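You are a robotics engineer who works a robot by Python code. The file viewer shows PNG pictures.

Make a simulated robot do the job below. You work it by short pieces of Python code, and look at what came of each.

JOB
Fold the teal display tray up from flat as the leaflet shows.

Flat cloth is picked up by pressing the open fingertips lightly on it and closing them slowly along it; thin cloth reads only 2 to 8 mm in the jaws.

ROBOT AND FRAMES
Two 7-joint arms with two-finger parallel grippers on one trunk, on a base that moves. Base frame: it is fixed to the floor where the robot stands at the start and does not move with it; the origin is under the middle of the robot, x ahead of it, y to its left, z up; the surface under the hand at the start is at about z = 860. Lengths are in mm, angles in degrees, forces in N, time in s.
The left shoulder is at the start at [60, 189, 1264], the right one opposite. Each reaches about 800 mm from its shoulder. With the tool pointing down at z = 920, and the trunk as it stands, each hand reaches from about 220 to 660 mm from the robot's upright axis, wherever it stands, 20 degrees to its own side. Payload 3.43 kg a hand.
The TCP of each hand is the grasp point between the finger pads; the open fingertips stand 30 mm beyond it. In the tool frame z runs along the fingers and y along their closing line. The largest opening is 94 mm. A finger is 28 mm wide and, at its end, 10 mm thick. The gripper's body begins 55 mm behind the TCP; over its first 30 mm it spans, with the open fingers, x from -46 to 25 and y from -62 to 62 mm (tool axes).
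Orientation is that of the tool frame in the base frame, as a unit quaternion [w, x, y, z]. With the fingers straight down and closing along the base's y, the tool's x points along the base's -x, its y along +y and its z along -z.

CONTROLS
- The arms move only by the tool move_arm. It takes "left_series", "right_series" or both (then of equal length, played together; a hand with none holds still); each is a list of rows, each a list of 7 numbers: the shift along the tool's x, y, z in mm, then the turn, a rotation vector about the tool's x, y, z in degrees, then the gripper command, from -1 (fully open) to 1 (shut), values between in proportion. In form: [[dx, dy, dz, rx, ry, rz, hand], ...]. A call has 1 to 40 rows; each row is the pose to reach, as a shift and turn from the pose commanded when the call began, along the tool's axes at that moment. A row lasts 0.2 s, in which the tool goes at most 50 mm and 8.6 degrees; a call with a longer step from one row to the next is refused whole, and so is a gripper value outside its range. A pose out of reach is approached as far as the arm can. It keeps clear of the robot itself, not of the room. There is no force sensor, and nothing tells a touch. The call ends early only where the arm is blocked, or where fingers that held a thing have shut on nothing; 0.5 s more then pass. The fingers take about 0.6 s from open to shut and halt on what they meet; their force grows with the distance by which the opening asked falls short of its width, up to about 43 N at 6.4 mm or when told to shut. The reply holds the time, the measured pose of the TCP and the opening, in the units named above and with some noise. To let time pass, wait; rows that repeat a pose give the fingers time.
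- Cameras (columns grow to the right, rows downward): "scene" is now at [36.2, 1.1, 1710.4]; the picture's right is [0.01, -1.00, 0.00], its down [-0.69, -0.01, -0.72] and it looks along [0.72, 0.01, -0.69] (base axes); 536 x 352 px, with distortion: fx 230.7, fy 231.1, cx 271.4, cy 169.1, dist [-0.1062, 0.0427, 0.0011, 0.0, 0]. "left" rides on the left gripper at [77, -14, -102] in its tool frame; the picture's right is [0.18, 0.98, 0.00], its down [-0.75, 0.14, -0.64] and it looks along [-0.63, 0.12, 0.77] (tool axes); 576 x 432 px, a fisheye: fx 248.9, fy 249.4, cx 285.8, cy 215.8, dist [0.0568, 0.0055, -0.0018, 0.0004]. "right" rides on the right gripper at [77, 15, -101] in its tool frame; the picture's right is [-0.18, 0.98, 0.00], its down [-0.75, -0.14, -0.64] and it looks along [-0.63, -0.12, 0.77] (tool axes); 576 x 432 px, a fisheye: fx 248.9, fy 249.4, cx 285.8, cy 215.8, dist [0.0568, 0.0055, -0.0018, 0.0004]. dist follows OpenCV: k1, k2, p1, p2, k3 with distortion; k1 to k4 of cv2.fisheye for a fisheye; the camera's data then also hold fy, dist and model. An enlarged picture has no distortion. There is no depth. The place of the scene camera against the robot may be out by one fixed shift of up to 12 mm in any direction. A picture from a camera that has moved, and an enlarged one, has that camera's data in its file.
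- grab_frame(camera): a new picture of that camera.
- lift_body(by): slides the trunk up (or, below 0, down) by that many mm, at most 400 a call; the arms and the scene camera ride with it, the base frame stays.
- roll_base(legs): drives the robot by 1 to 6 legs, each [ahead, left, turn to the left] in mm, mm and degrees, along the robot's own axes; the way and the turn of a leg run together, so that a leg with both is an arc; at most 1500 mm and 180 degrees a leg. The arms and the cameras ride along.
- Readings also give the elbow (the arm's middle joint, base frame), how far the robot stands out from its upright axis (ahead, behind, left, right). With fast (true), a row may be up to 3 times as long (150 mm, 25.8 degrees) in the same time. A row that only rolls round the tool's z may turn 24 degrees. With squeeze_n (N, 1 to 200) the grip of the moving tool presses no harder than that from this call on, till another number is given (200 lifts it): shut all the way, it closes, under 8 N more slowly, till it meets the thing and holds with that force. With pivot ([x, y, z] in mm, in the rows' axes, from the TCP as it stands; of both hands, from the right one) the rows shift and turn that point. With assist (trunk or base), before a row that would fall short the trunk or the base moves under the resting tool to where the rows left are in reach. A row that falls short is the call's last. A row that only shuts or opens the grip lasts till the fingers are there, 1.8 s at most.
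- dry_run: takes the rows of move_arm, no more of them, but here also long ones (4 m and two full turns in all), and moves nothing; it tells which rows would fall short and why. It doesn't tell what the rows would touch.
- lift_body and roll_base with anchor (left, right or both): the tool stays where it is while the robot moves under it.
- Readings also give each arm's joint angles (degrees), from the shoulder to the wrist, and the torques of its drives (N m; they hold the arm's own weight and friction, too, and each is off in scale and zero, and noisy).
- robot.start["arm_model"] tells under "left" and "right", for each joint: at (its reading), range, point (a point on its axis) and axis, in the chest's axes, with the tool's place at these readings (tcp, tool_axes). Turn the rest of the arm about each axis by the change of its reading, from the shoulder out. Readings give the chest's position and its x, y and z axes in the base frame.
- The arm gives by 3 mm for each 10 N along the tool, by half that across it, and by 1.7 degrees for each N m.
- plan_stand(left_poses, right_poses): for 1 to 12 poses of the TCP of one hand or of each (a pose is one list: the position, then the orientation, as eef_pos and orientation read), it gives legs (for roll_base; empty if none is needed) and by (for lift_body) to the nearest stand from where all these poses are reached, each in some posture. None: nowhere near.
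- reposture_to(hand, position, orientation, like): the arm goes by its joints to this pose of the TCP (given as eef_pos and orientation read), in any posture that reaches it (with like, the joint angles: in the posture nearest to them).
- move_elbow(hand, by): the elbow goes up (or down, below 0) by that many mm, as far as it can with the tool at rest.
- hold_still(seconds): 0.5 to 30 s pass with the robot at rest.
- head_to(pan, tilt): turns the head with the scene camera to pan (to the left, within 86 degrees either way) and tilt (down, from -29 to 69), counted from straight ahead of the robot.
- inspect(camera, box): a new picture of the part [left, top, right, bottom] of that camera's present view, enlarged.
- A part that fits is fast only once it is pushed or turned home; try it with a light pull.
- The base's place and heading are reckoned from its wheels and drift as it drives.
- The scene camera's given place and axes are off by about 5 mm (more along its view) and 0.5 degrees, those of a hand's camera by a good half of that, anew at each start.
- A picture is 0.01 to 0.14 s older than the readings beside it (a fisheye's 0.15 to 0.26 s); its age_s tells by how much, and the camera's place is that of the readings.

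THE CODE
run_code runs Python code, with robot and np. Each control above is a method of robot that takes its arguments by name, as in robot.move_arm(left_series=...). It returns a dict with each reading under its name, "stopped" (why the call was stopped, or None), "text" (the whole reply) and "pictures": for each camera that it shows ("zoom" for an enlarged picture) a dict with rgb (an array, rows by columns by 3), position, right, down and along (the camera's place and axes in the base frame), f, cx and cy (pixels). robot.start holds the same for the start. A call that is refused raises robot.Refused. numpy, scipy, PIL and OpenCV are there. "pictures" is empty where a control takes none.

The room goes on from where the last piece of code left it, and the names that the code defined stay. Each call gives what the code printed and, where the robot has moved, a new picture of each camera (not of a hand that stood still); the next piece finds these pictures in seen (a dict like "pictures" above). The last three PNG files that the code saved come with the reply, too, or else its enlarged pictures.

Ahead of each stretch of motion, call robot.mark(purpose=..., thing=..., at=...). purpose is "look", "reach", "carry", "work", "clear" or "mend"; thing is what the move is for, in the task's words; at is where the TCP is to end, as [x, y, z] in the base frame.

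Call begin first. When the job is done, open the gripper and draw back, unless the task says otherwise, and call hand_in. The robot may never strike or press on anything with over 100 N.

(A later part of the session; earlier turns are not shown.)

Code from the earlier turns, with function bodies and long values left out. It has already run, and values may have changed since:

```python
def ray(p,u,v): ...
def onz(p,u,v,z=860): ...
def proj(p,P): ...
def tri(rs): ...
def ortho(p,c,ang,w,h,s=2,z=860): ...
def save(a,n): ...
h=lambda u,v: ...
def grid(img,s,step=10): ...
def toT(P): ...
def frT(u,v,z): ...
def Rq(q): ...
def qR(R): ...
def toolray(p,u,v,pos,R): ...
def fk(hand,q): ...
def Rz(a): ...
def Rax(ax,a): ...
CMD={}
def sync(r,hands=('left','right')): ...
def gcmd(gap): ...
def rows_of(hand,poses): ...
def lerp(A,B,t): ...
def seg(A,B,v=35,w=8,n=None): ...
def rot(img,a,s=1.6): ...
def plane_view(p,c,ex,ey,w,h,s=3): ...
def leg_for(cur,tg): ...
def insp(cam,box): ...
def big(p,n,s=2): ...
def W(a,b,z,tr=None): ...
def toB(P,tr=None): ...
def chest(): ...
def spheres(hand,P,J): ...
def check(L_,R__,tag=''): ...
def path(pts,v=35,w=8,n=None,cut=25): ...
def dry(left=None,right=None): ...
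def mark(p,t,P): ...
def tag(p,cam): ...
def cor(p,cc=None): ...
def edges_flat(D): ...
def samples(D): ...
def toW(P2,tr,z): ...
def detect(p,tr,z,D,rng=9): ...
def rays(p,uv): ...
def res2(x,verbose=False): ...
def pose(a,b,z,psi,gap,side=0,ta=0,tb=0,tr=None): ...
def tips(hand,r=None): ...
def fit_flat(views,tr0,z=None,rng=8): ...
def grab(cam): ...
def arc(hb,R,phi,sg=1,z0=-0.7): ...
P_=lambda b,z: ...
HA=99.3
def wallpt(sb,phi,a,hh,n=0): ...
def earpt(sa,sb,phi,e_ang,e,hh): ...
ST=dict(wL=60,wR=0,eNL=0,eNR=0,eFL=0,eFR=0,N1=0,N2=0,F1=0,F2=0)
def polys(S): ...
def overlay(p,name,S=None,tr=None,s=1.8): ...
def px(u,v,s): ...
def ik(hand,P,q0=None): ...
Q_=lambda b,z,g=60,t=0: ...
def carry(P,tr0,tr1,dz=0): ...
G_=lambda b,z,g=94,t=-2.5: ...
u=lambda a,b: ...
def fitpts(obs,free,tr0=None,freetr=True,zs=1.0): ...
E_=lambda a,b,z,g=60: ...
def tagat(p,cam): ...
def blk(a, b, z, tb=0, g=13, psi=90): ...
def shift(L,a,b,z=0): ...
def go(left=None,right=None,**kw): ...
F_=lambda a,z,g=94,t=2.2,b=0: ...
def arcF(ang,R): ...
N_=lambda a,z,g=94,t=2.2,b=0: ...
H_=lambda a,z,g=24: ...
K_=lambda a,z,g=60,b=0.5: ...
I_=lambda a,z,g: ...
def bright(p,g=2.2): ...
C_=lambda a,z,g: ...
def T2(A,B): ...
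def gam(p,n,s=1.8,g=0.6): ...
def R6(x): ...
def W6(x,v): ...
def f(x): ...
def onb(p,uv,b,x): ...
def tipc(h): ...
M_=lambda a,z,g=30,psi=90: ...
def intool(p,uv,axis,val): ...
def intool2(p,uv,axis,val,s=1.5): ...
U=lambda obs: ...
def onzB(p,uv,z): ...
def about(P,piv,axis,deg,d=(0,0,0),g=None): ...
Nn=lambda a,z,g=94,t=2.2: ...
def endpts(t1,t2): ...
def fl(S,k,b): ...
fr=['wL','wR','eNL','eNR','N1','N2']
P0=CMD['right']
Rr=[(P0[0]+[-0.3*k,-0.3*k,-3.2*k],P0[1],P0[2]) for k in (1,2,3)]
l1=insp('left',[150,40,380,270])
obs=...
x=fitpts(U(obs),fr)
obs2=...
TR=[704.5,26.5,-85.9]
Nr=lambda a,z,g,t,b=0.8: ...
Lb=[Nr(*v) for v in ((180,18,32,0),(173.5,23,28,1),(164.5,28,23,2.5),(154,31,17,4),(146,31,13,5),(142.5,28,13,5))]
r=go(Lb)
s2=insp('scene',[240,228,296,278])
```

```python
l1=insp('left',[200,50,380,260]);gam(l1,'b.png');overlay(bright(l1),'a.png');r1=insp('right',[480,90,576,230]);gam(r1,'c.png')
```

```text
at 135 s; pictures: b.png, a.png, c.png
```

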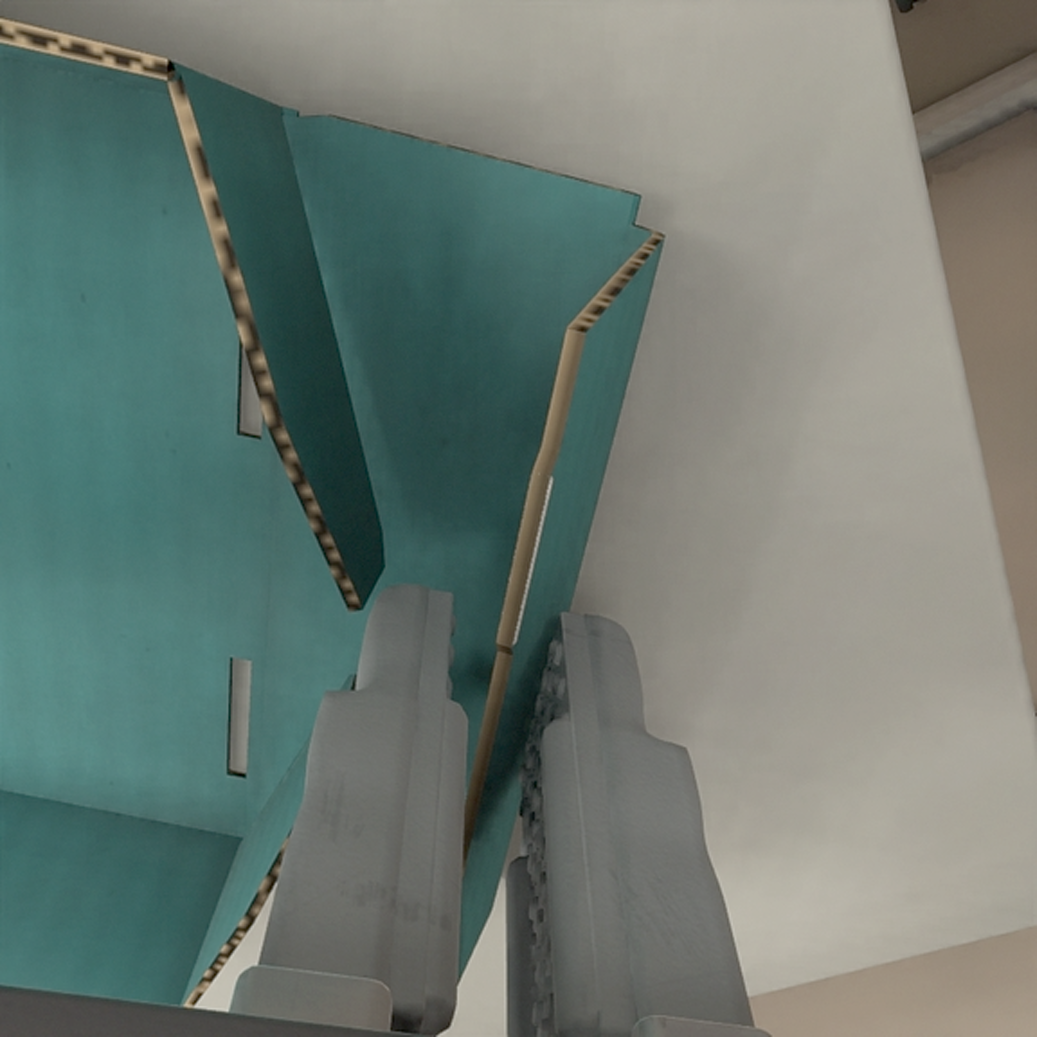

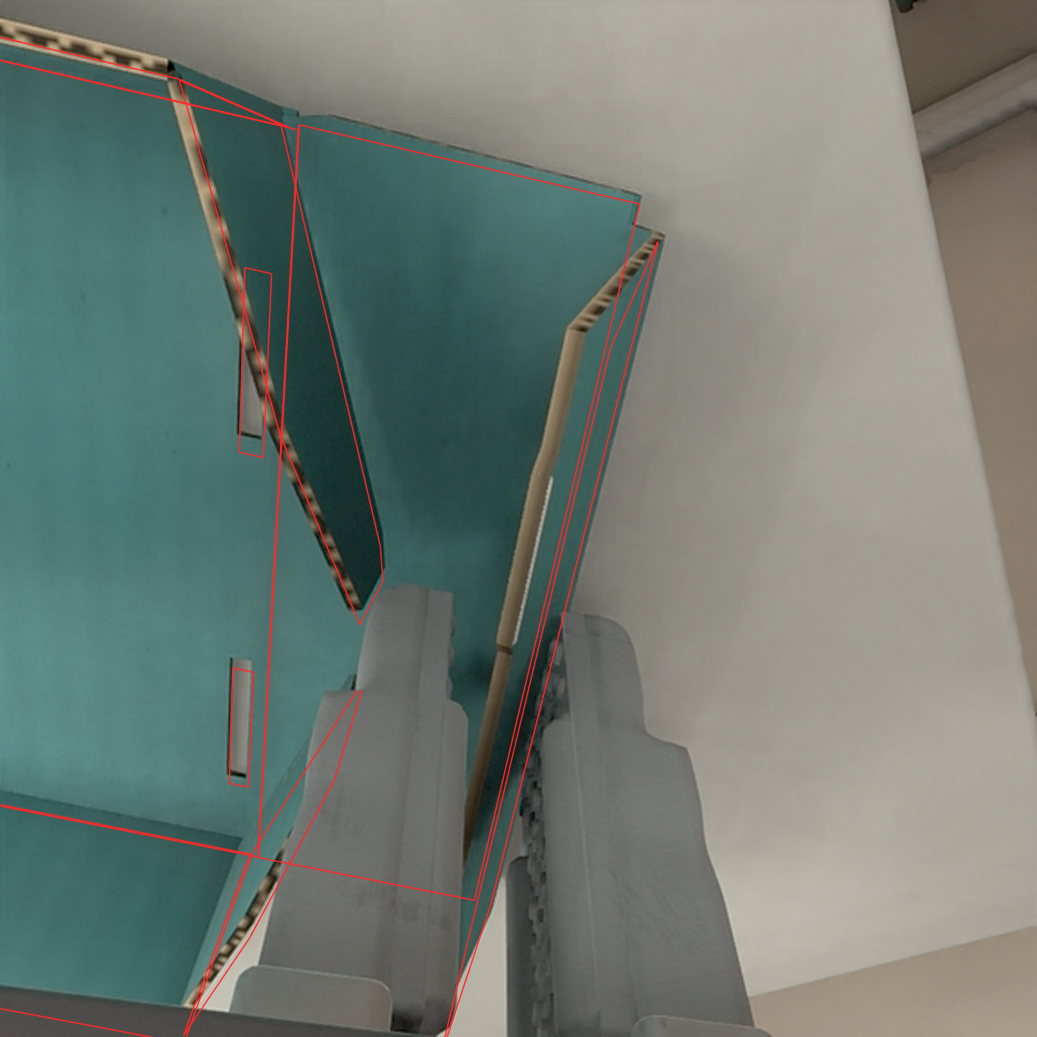

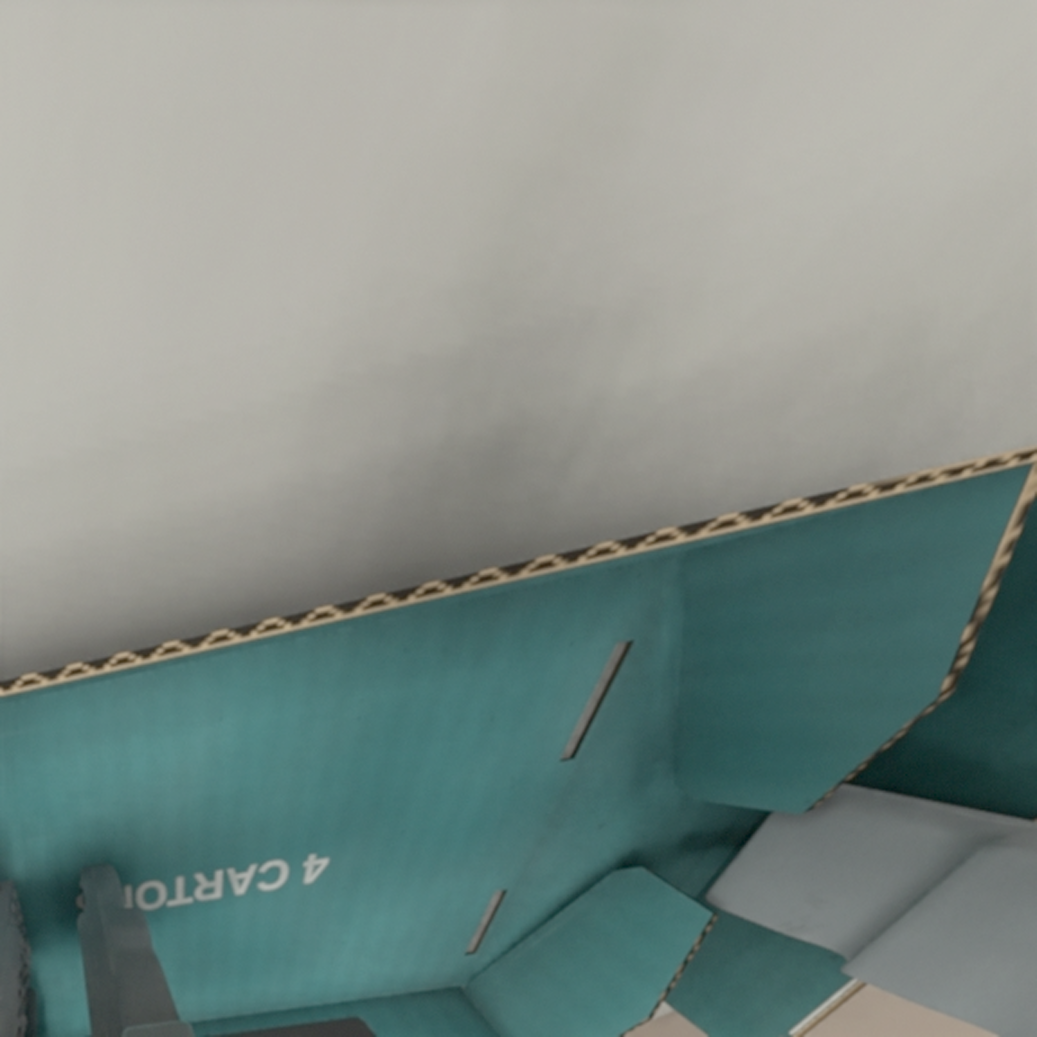

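```python
def ona(p,uv,a):
    o_,d=ray(cor(p),*u(*uv));o2=toB(o_);d2=Rz(-TR[2])@d;return (o2+d2*(a-o2[0])/d2[0]).round(1)
print('finger',[ona(r1,uv,-121) for uv in ((768,814),(707,906),(846,958),(850,785))])
print('ears',[ona(r1,uv,-118) for uv in ((806,811),(700,800),(711,911),(643,868))])
obs=[(l1,(240,659),lambda S:(-95.1,18.7,1.6)),(l1,(237,777),lambda S:(-95.1,43.7,1.6)),(l1,(249,437),lambda S:(-95.1,-18.7,1.6)),
 (l1,(641,196),lambda S:np.array(fl(S,1,-61.2))-[.8,0,0]),(l1,(505,652),lambda S:fl(S,3,-19.5)),(l1,(576,330),lambda S:fl(S,3,-55)),(l1,(657,236),lambda S:fl(S,2,-57.5)),(l1,(171,70),lambda S:wallpt(-1,S['wR'],-98,43)),
 (l1,(355,608),lambda S:earpt(-1,-1,S['wR'],S['eNR'],56,26)),(l1,(383,566),lambda S:earpt(-1,-1,S['wR'],S['eNR'],56,6))]
x=fitpts(U(obs),['wR','eNR','N1','N2']);print(toB(W(-118,0,0,tr=list(x[:3]))))
```

```text
finger [array([-121. ,   -8.3,   22.2]), array([-121. ,   14.9,   24.7]), array([-121. ,   12.8,   50.6]), array([-121. ,  -17.3,   30.4])]
ears [array([-118. ,  -12.1,   29.5]), array([-118. ,   -8.4,   10.7]), array([-118. ,   13.9,   28. ]), array([-118. ,   11.2,    8.8])]
fit [702.77, 25.64, -86.05, 81.53, 68.12, 3.52, 97.14, -0.79] res [0.1 0.4 0.6 0.6 0.3 0.3 0.5 0.3 0.5 0.3]
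[-117.3   -1.5    0. ]
at 135 s; pictures: none, as the robot has not moved
```

```python
Nr=lambda a,z,g,t,b=0.6:N_(a-1.6,z-0.7,g,t,b)
Lb=[Nr(*v) for v in ((143.8,19.5,13,5),(145,13,13,5),(145.5,12.5,20,2),(145.5,12.5,27,-1),(145,13,34,-4))]
check(Lb[-1],CMD['right'])
mark('work','near ears, pushed square',Lb[-1]);r=go(Lb);print(tips('left'),r['left_elbow'])
ST.update(N1=2,N2=97,eNL=87,eNR=87)
s2=insp('scene',[240,228,296,278]);overlay(bright(s2),'a.png')
```

```text
arms 36 (42, 46) leaflet 118 wall 55 L [-20.  48.  37.  76.  -6.  22.  59.] 0 R [-13.  67.  21.  64.   0.  29. -20.] 0
left [693.6, 153.3, 901.2] err [-2.6  2.7  0.2] [0.2 0.2 0. ] gap 34.1 q [-20.6, 54.4, 23.6, 87.6, -7.5, 18.2, 60.6] tau [-1.78, -13.61, -13.43, -2.48, -0.09, -1.59, -0.04]
right [707.4, -22.2, 891.7] err [ 0.1  0.4 10.4] [-0.2 -0.2  0.1] gap 19.6 q [-12.9, 64.2, 20.6, 66.4, -0.1, 28.6, -19.6] tau [0.27, -5.68, -1.91, -0.1, 0.1, -0.31, 0.1]
t 136.5 chest [295.3, 298.6, 1267.1]
[array([-146.5,   -1.9,   12.5]), array([-112.5,   -1.9,   10. ])] [634.0, 211.7, 1359.7]
at 137 s; pictures: scene, left, a.png
```

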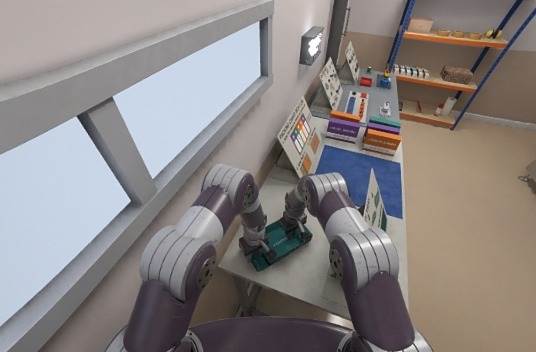

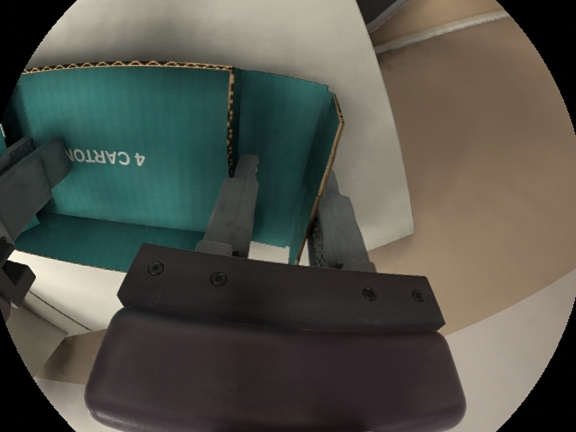

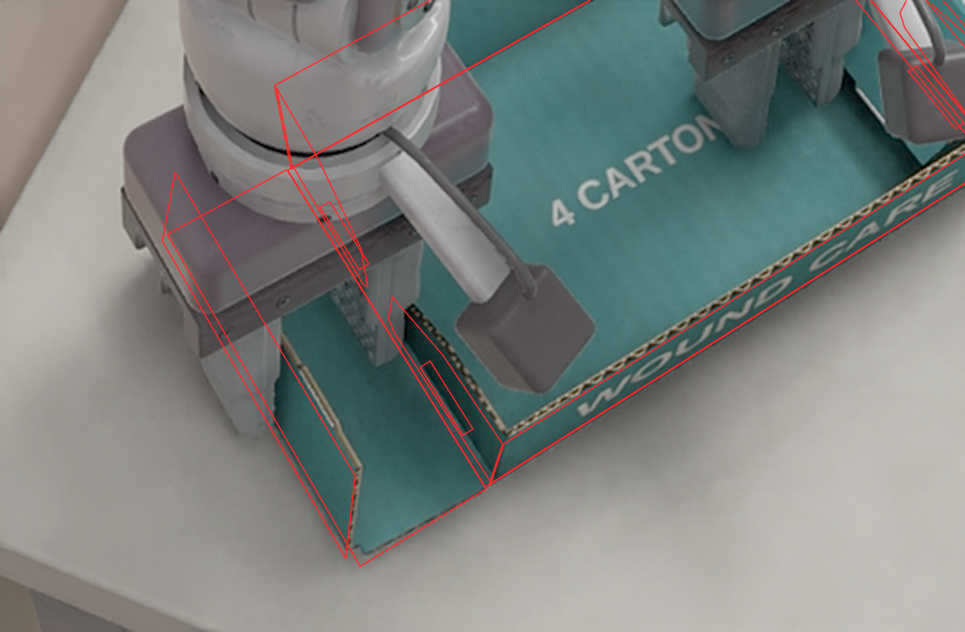

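```python
l1=insp('left',[190,50,380,260]);gam(l1,'b.png');r1=insp('right',[480,90,576,230]);gam(r1,'c.png')
```

```text
at 137 s; pictures: b.png, c.png
```

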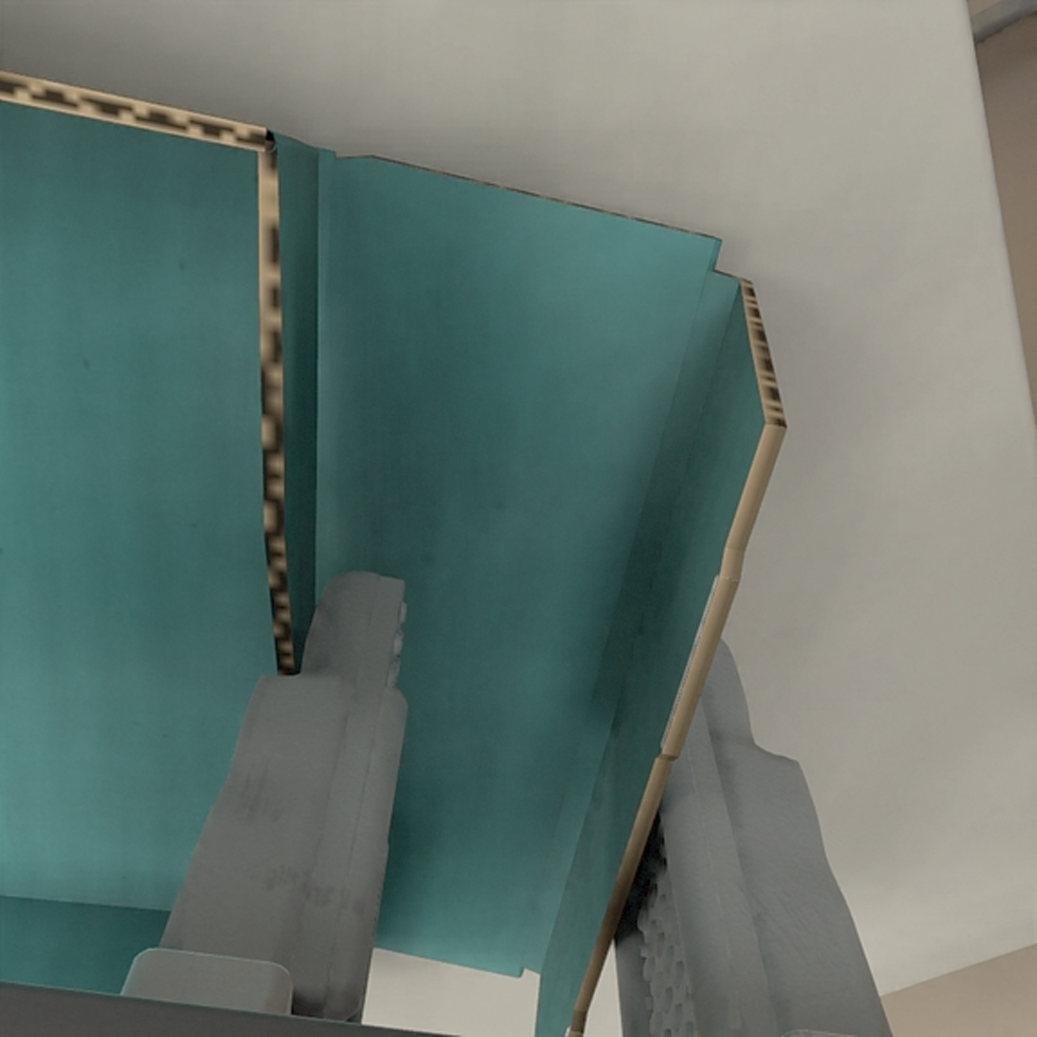

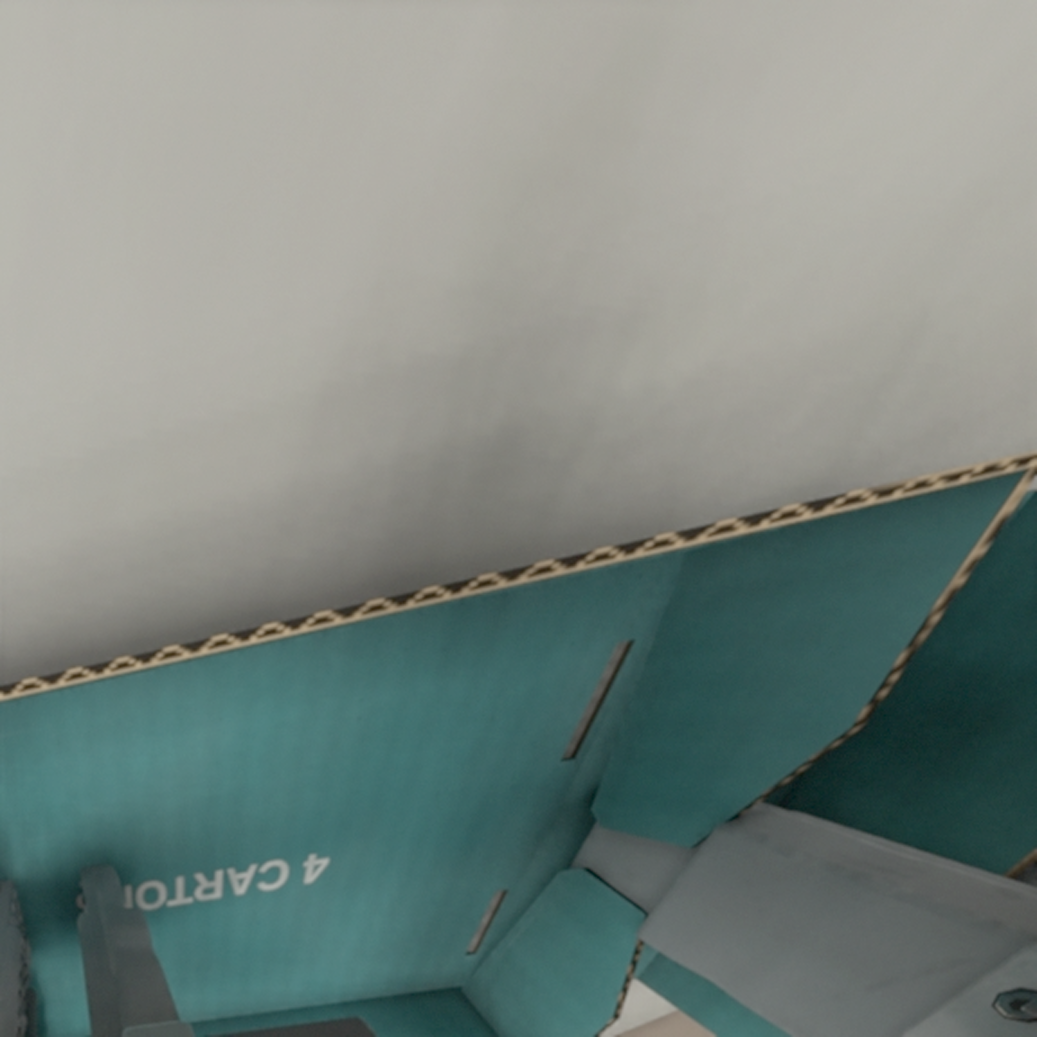

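```python
Nr=lambda a,z,g,t,b=0.6:N_(a-2.5,z-0.3,g,t,b)
arcN=lambda ang,R:(HA+R*np.cos(np.radians(ang)),0.8+R*np.sin(np.radians(ang)))
Lb=[Nr(*arcN(ang,47.4),34,t) for ang,t in ((21,-4),(31,-4),(42,-4),(53,-4),(64,-3),(74,-1))]
for P in Lb[3:]+[Nr(*arcN(98,47.4),40,3)]: check(P,CMD['right'])
mark('work','near end wall, raised',Lb[-1]);r=go(Lb);print(tips('left'),r['left_elbow'])
ST.update(N1=60,N2=90,eNL=84,eNR=84)
s2=insp('scene',[240,228,296,278]);overlay(bright(s2),'a.png')
```

```text
arms 30 (42, 46) leaflet 118 wall 66 L [-22.  52.  24.  85.  -6.  23.  60.] 0 R [-13.  67.  21.  63.   0.  29. -20.] 0
 arms 29 (42, 46) leaflet 118 wall 70 L [-22.  51.  24.  85.  -4.  24.  59.] 0 R [-13.  67.  21.  63.   0.  29. -20.] 0
 arms 28 (42, 36) leaflet 118 wall 72 L [-22.  50.  24.  85.  -1.  22.  56.] 0 R [-13.  67.  21.  63.   0.  29. -20.] 0
 arms 13 (42, 35) leaflet 118 wall 74 L [-23.  50.  24.  84.   5.  20.  51.] 0 R [-13.  67.  21.  63.   0.  29. -20.] 0
left [695.1, 120.0, 938.8] err [-3.4  1.3  3. ] [ 0.7 -0.   0.3] gap 34.1 q [-22.8, 50.7, 21.2, 87.6, -2.7, 21.8, 58.3] tau [-0.6, -11.94, -10.84, -1.82, -0.06, -1.68, -0.08]
right [707.4, -22.2, 891.7] err [ 0.1  0.4 10.4] [-0.2 -0.2  0.1] gap 19.6 q [-13.0, 64.2, 20.5, 66.3, 0.0, 28.6, -19.6] tau [0.45, -6.24, -1.59, 0.91, 0.03, -0.28, 0.05]
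t 138.3 chest [294.9, 298.6, 1267.1]
[array([-111.9,   -2.7,   49.3]), array([-77.8,  -2.6,  48.3])] [616.9, 214.7, 1387.3]
at 138 s; pictures: scene, left, a.png
```

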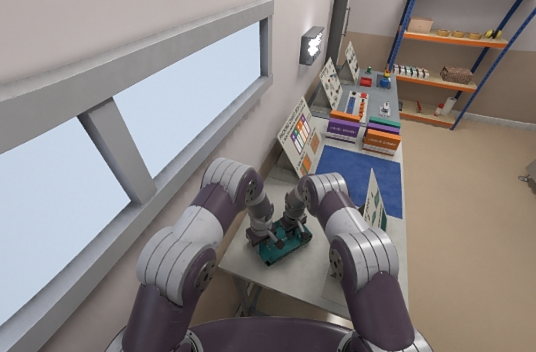

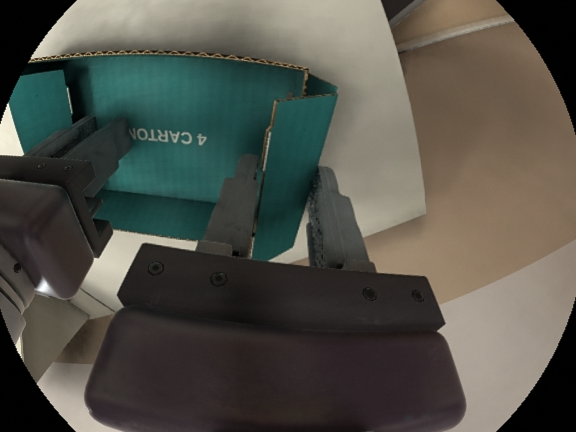

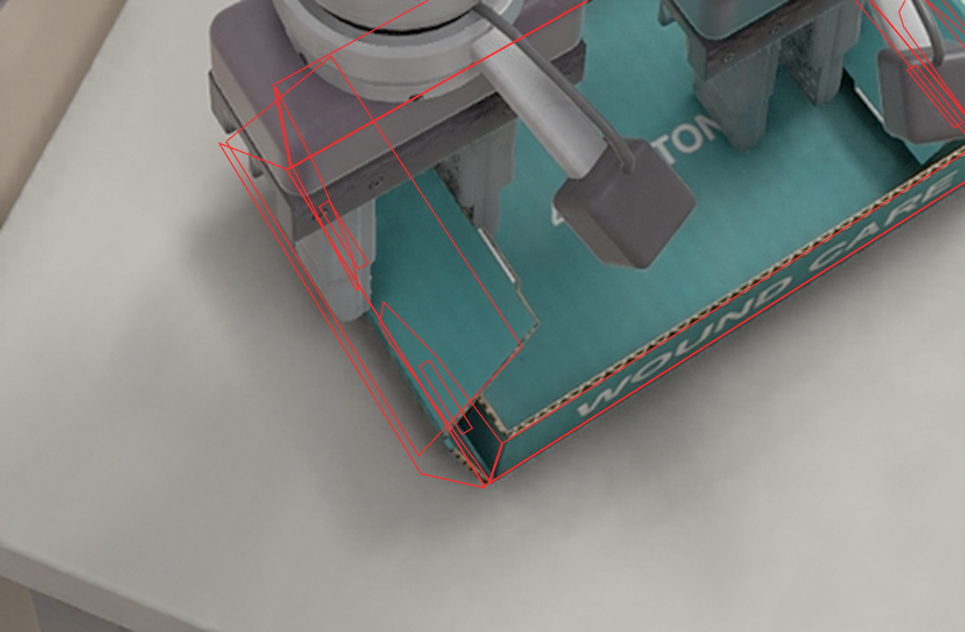

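```python
l1=insp('left',[190,50,380,260]);gam(l1,'b.png');r1=insp('right',[480,90,576,230]);gam(r1,'c.png')
```

```text
at 138 s; pictures: b.png, c.png
```

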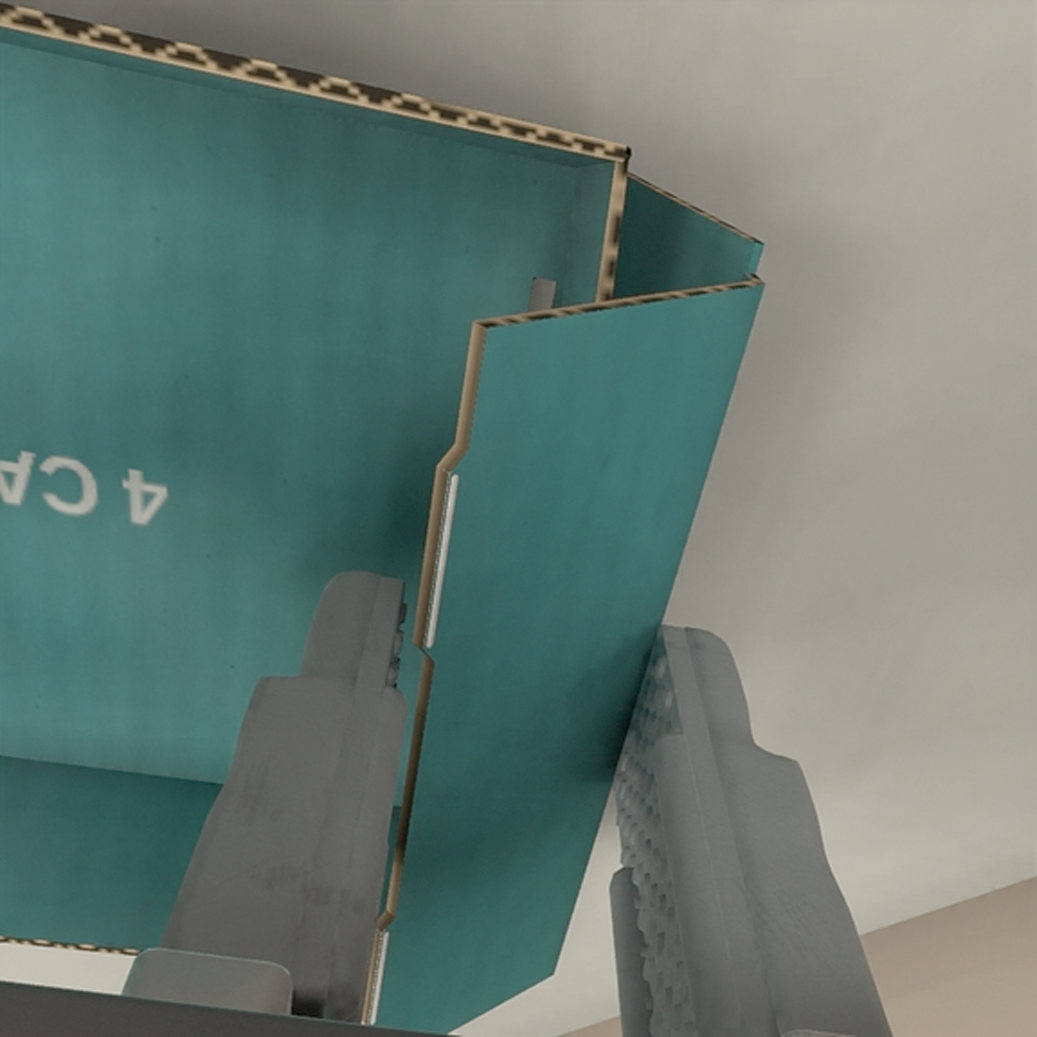

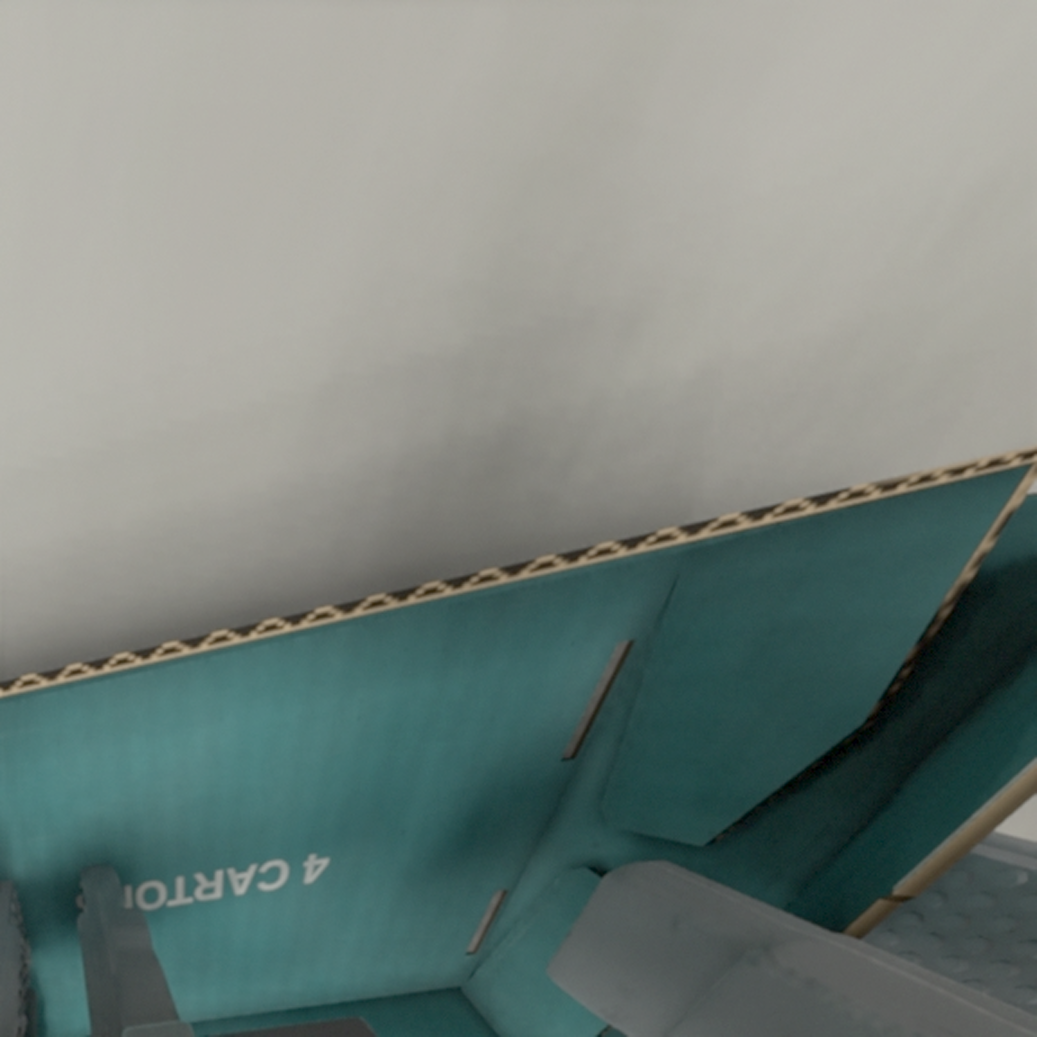

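```python
g=grab('left')
def it(p,uv,axis,val):
    o_,d=ray(cor(p),*uv);o2=p['tR'].T@(o_-p['tp']);d2=p['tR'].T@d
    return (o2+d2*(val-o2[axis])/d2[axis]).round(1)
print([it(g,uv,0,25) for uv in ((144,243),(428,275),(118,295),(445,324),(86,395),(464,410))])
obs=[(l1,(544,279),lambda S:(-95.1,-43.7,1.6)),(l1,(759,243),lambda S:fl(S,1,-61.2)),(l1,(427,659),lambda S:fl(S,3,-19.5)),(l1,(391,912),lambda S:fl(S,3,19.5)),(l1,(479,324),lambda S:fl(S,3,-55)),(l1,(758,282),lambda S:fl(S,2,-57.5)),(l1,(551,972),lambda S:fl(S,2,57.5)),(l1,(623,154),lambda S:wallpt(-1,S['wR'],-98,43)),
(s2,(538,323),lambda S:fl(S,3,-55)),(s2,(445,444),lambda S:fl(S,1,-61.2)),(s2,(508,432),lambda S:wallpt(-1,S['wR'],-98,43)),(s2,(490,481),lambda S:(-99.3,-61,1))]
ST.update(N1=70,N2=70)
x=fitpts(U(obs),['wR','N1','N2']);x=fitpts(U(obs[:8]),['wR','N1','N2']);print(TR,endpts(x[4],x[5]))
for v in ((90,49,46,6),(80,46,36,8),(76,44,32,8),(76,44,32,11),(76,44,12,8)): check(Nr(*v),CMD['right'],str(v))
l2=insp('left',[0,50,140,200]);gam(l2,'a.png',g=0.5)
```

```text
[array([ 25. , -45.7, -52.9]), array([ 25. ,  44.1, -52.2]), array([ 25. , -45.7, -70.6]), array([ 25. ,  42.8, -70.7]), array([ 25. , -44. , -94.7]), array([ 25. ,  39.6, -95.5])]
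fit [704.83, 22.98, -85.7, 82.14, 68.13, 70.09, -0.87] res [1.5 0.7 1.1 0.8 1.  0.8 0.4 1.2 1.3 3.1 0.8 1.9]
fit [703.98, 22.09, -85.8, 82.15, 67.07, 70.11, -0.98] res [0.7 0.9 0.4 0.2 0.3 0.3 0.4 0.2]
[704.5, 26.5, -85.9] (array([99.3,  1.2]), array([116.2,  41.1]), array([115.2,  45.7]), array([84.1, 74.5]))
(90, 49, 46, 6) arms 8 (50, 46) leaflet 118 wall 74 L [-22.  51.  21.  87.  12.  17.  43.] 0 R [-13.  67.  20.  63.   0.  30. -20.] 0
(80, 46, 36, 8) arms 10 (50, 46) leaflet 118 wall 74 L [-22.  51.  21.  87.  19.  15.  36.] 0 R [-13.  67.  20.  63.   0.  30. -20.] 0
(76, 44, 32, 8) arms 9 (42, 35) leaflet 118 wall 74 L [-22.  52.  21.  87.  19.  15.  37.] 0 R [-13.  67.  20.  63.   0.  30. -20.] 0
(76, 44, 32, 11) arms 12 (50, 46) leaflet 118 wall 74 L [-21.  51.  21.  89.  35.  11.  20.] 0 R [-13.  67.  20.  63.   0.  30. -20.] 0
(76, 44, 12, 8) arms 19 (42, 35) leaflet 118 wall 74 L [-21.  51.  21.  89.  21.  13.  33.] 0 R [-13.  67.  20.  63.   0.  30. -20.] 0
at 138 s; pictures: a.png
```

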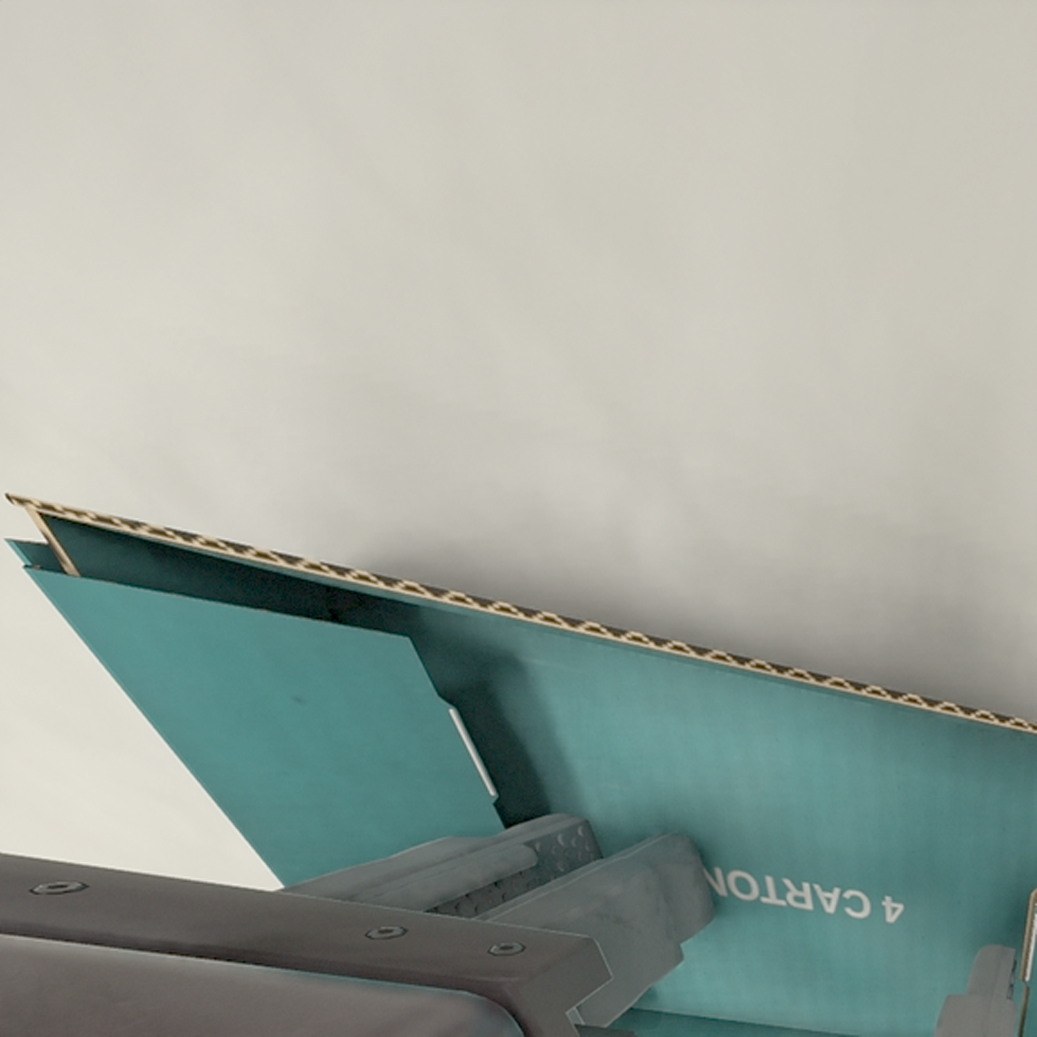

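```python
TR=[704.3,25.2,-85.9]
Nc=lambda a,z,g,t,b=1.0:N_(a,z,g,t,b)
print(tips('left'))
Lb=[Nc(*v) for v in ((103,46.5,42,1),(94,46.5,45,4),(86,46,42,7),(79,44.5,34,8),(78.5,43.5,34,8))]
mark('work','near inner wall, laid over the ears',Lb[-1]);r=go(Lb);print(tips('left'),r['left_elbow'])
ST.update(N1=90,N2=92,eNL=90,eNR=90)
s2=insp('scene',[245,222,301,272]);overlay(bright(s2),'a.png')
```

```text
[array([-113.2,   -2.4,   49.3]), array([-79.1,  -2.3,  48.3])]
left [698.4, 90.8, 939.3] err [-2.2 -0.1  3.7] [ 0.3  0.1 -0.2] gap 38.9 q [-22.3, 49.1, 24.1, 86.6, 18.1, 14.7, 37.5] tau [0.94, -10.32, -8.97, -1.25, -0.3, -1.05, 0.0]
right [707.4, -22.2, 891.7] err [ 0.1  0.4 10.4] [-0.2 -0.4  0.1] gap 19.6 q [-13.0, 64.2, 20.5, 66.3, 0.0, 28.6, -19.6] tau [0.59, -5.94, -1.47, 0.6, -0.04, -0.17, 0.06]
t 139.9 chest [294.8, 298.5, 1267.1]
[array([-81.1,  -1.2,  47. ]), array([-42.6,  -1.3,  52.2])] [618.2, 212.2, 1383.9]
at 140 s; pictures: scene, left, a.png
```

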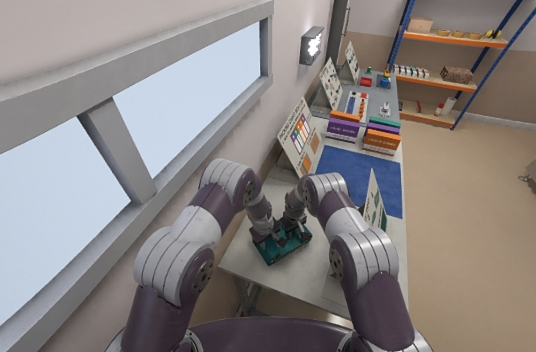

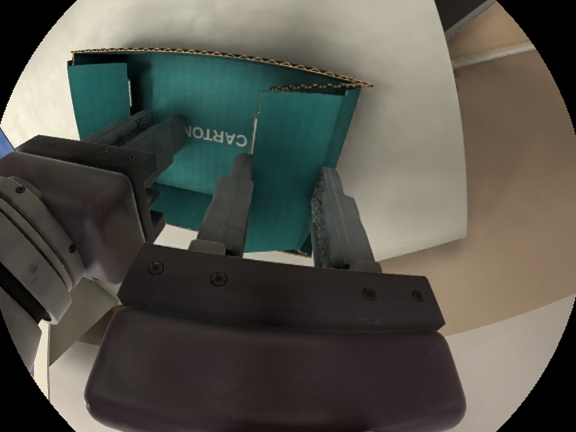

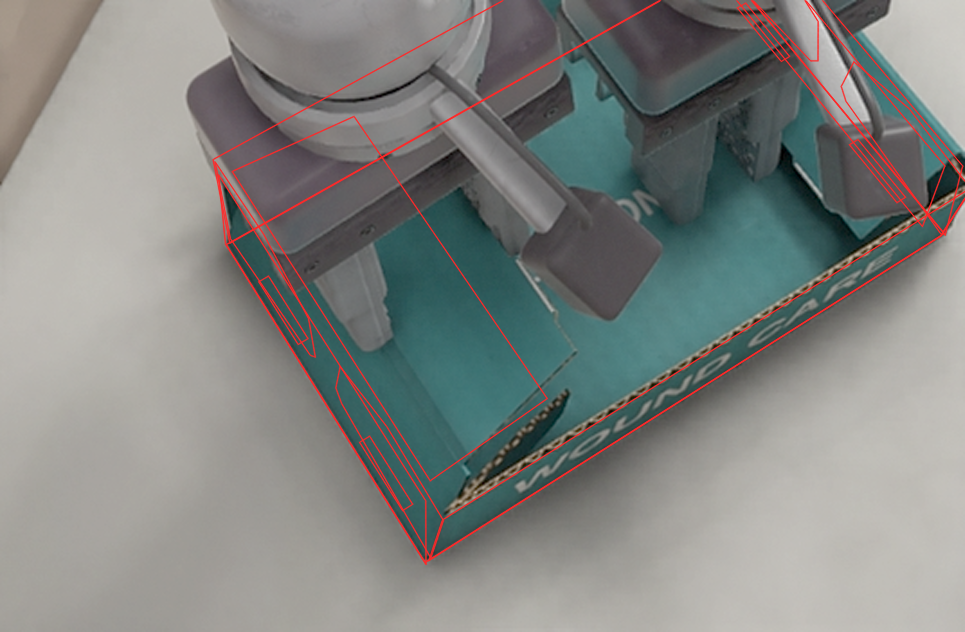

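```python
l1=insp('left',[190,50,380,260]);gam(l1,'b.png');r1=insp('right',[450,70,576,250]);gam(r1,'c.png')
```

```text
at 140 s; pictures: b.png, c.png
```

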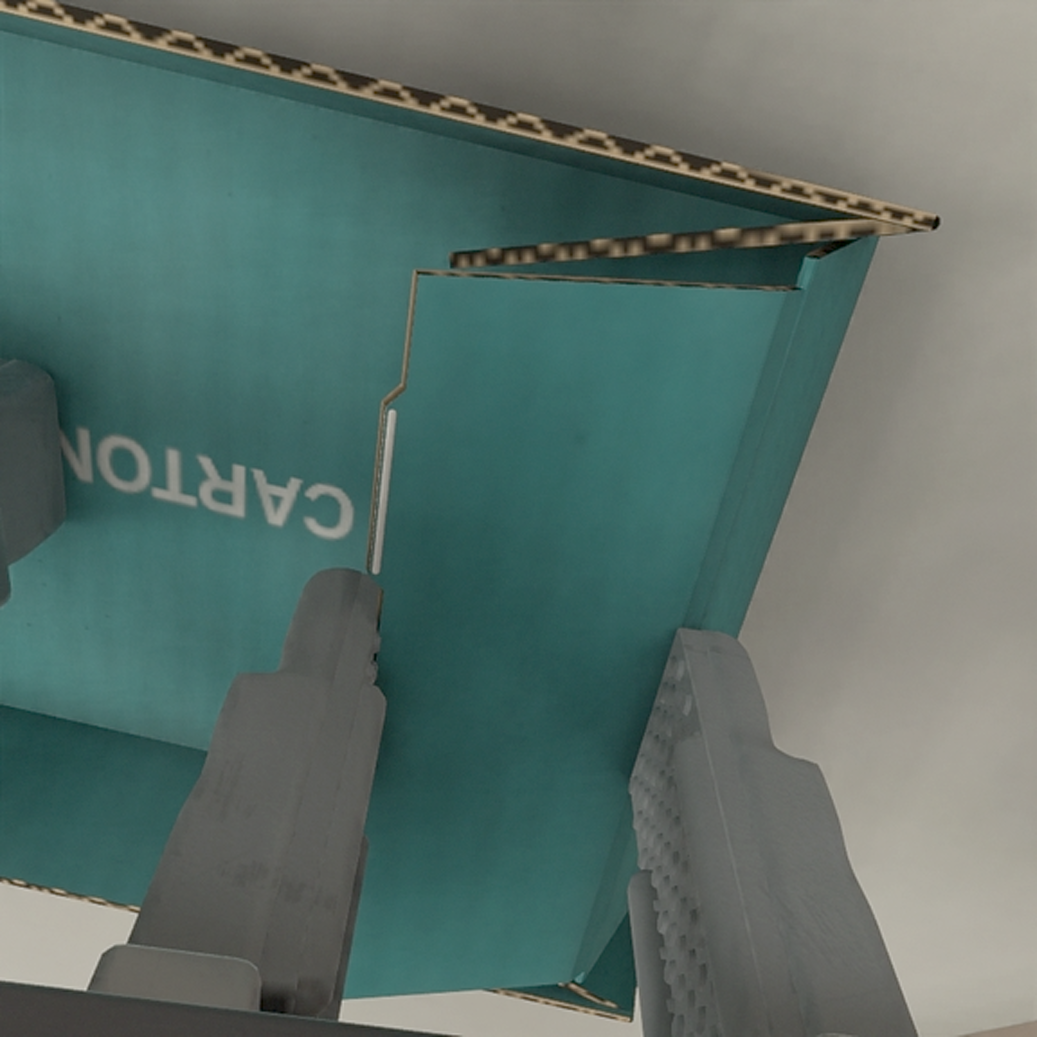

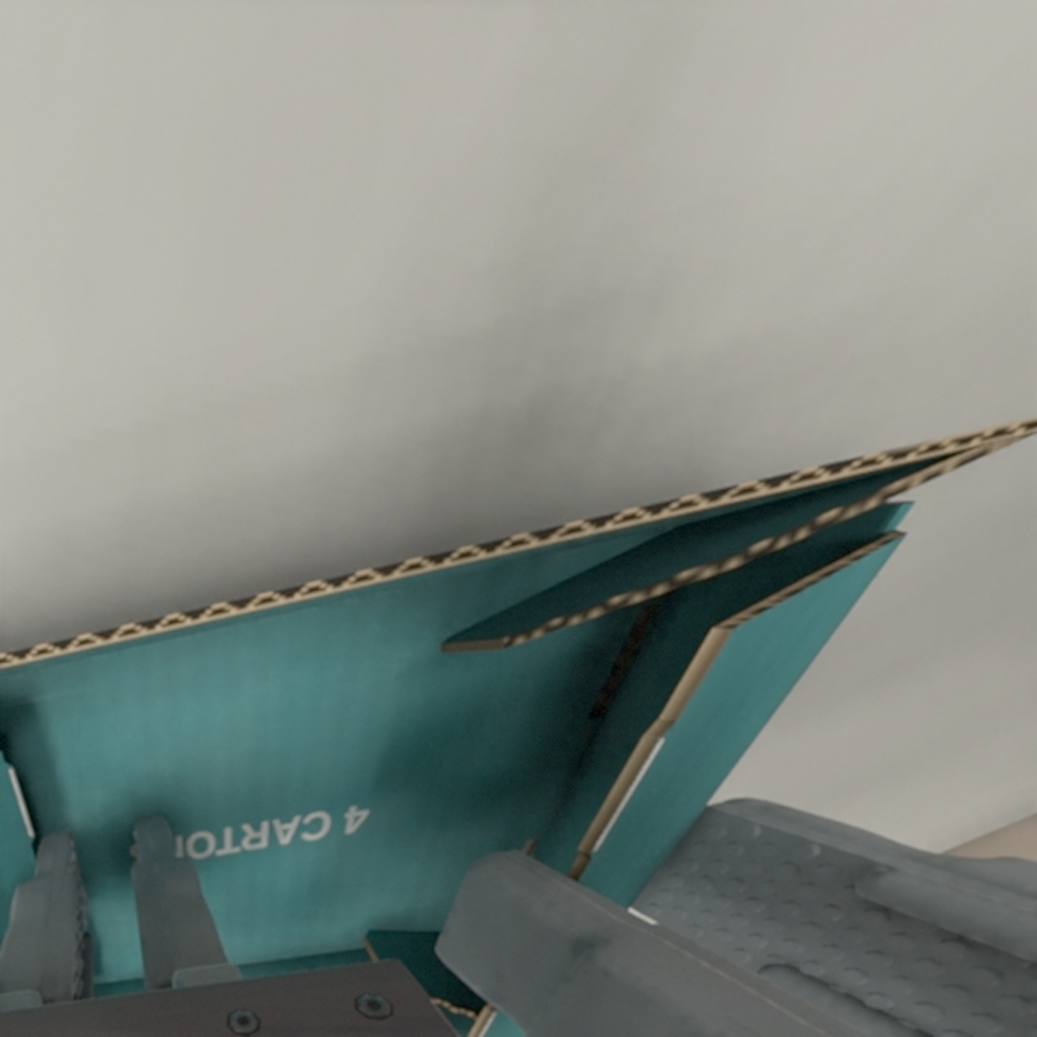

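```python
Lb=[Nc(*v) for v in ((82,48,45,6),(85.5,52.5,45,5),(87,56,40,4),(87,56,40,4))]
mark('mend','near end wall, back to upright',Lb[-1]);r=go(Lb);print(tips('left'),r['left_elbow'])
ST.update(N1=80,N2=70,eNL=88,eNR=88)
s2=insp('scene',[245,222,301,272]);overlay(bright(s2),'a.png')
```

```text
left [698.0, 94.7, 947.3] err [-2.4  0.5 -0. ] [ 0.2  0.  -0.2] gap 40.6 q [-23.1, 49.9, 20.7, 87.4, 6.4, 19.0, 49.7] tau [-1.0, -13.53, -12.58, -1.74, -0.13, -0.29, 0.07]
right [707.5, -22.3, 891.7] err [ 0.2  0.3 10.4] [-0.1 -0.2  0.1] gap 19.6 q [-13.0, 64.1, 20.6, 66.5, 0.0, 28.6, -19.6] tau [0.53, -6.18, -2.02, -0.04, -0.06, -0.53, 0.04]
t 141.5 chest [295.7, 298.1, 1267.1]
[array([-88. ,  -1.3,  56. ]), array([-47.5,  -1.4,  58.7])] [613.2, 214.7, 1387.6]
at 142 s; pictures: scene, left, a.png
```

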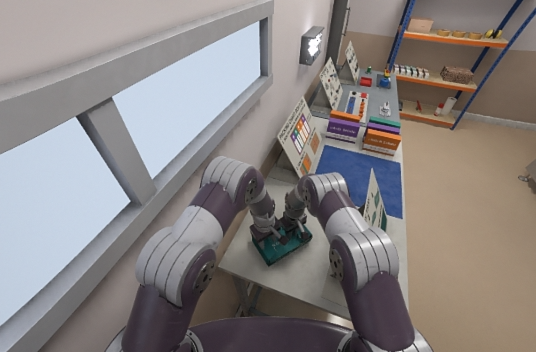

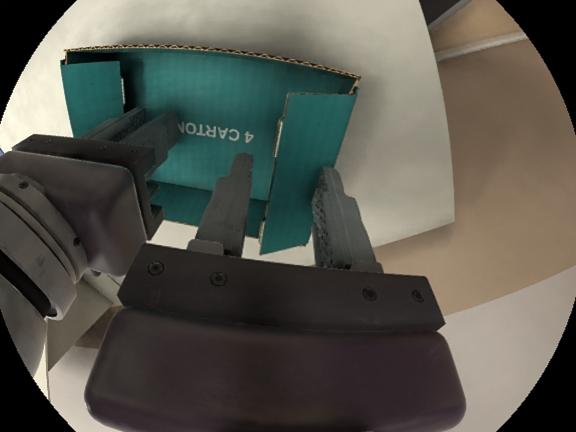

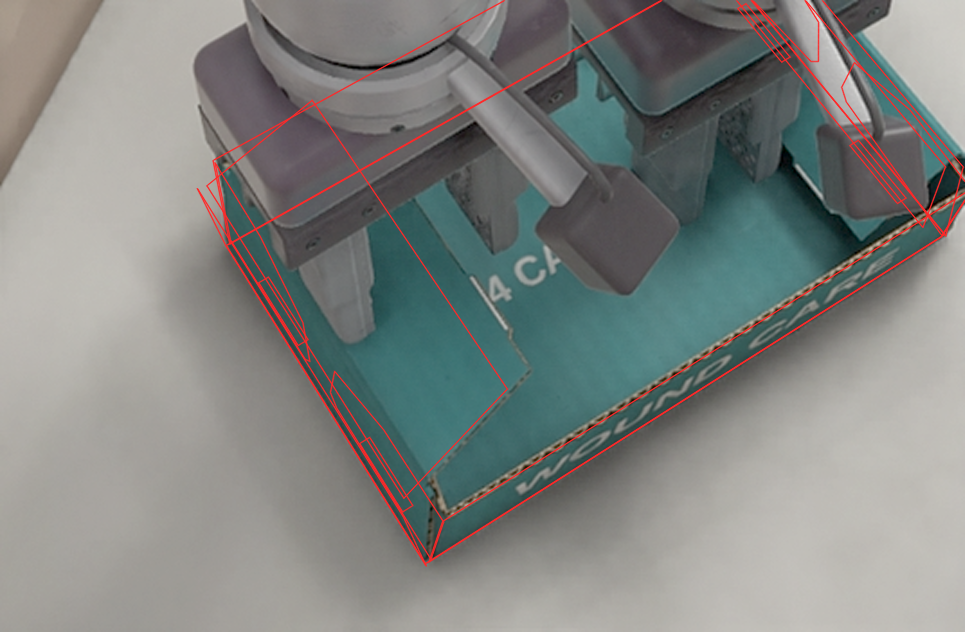

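```python
l1=insp('left',[200,50,390,260]);gam(l1,'b.png');r1=insp('right',[450,70,576,250]);gam(r1,'c.png')
```

```text
at 142 s; pictures: b.png, c.png
```

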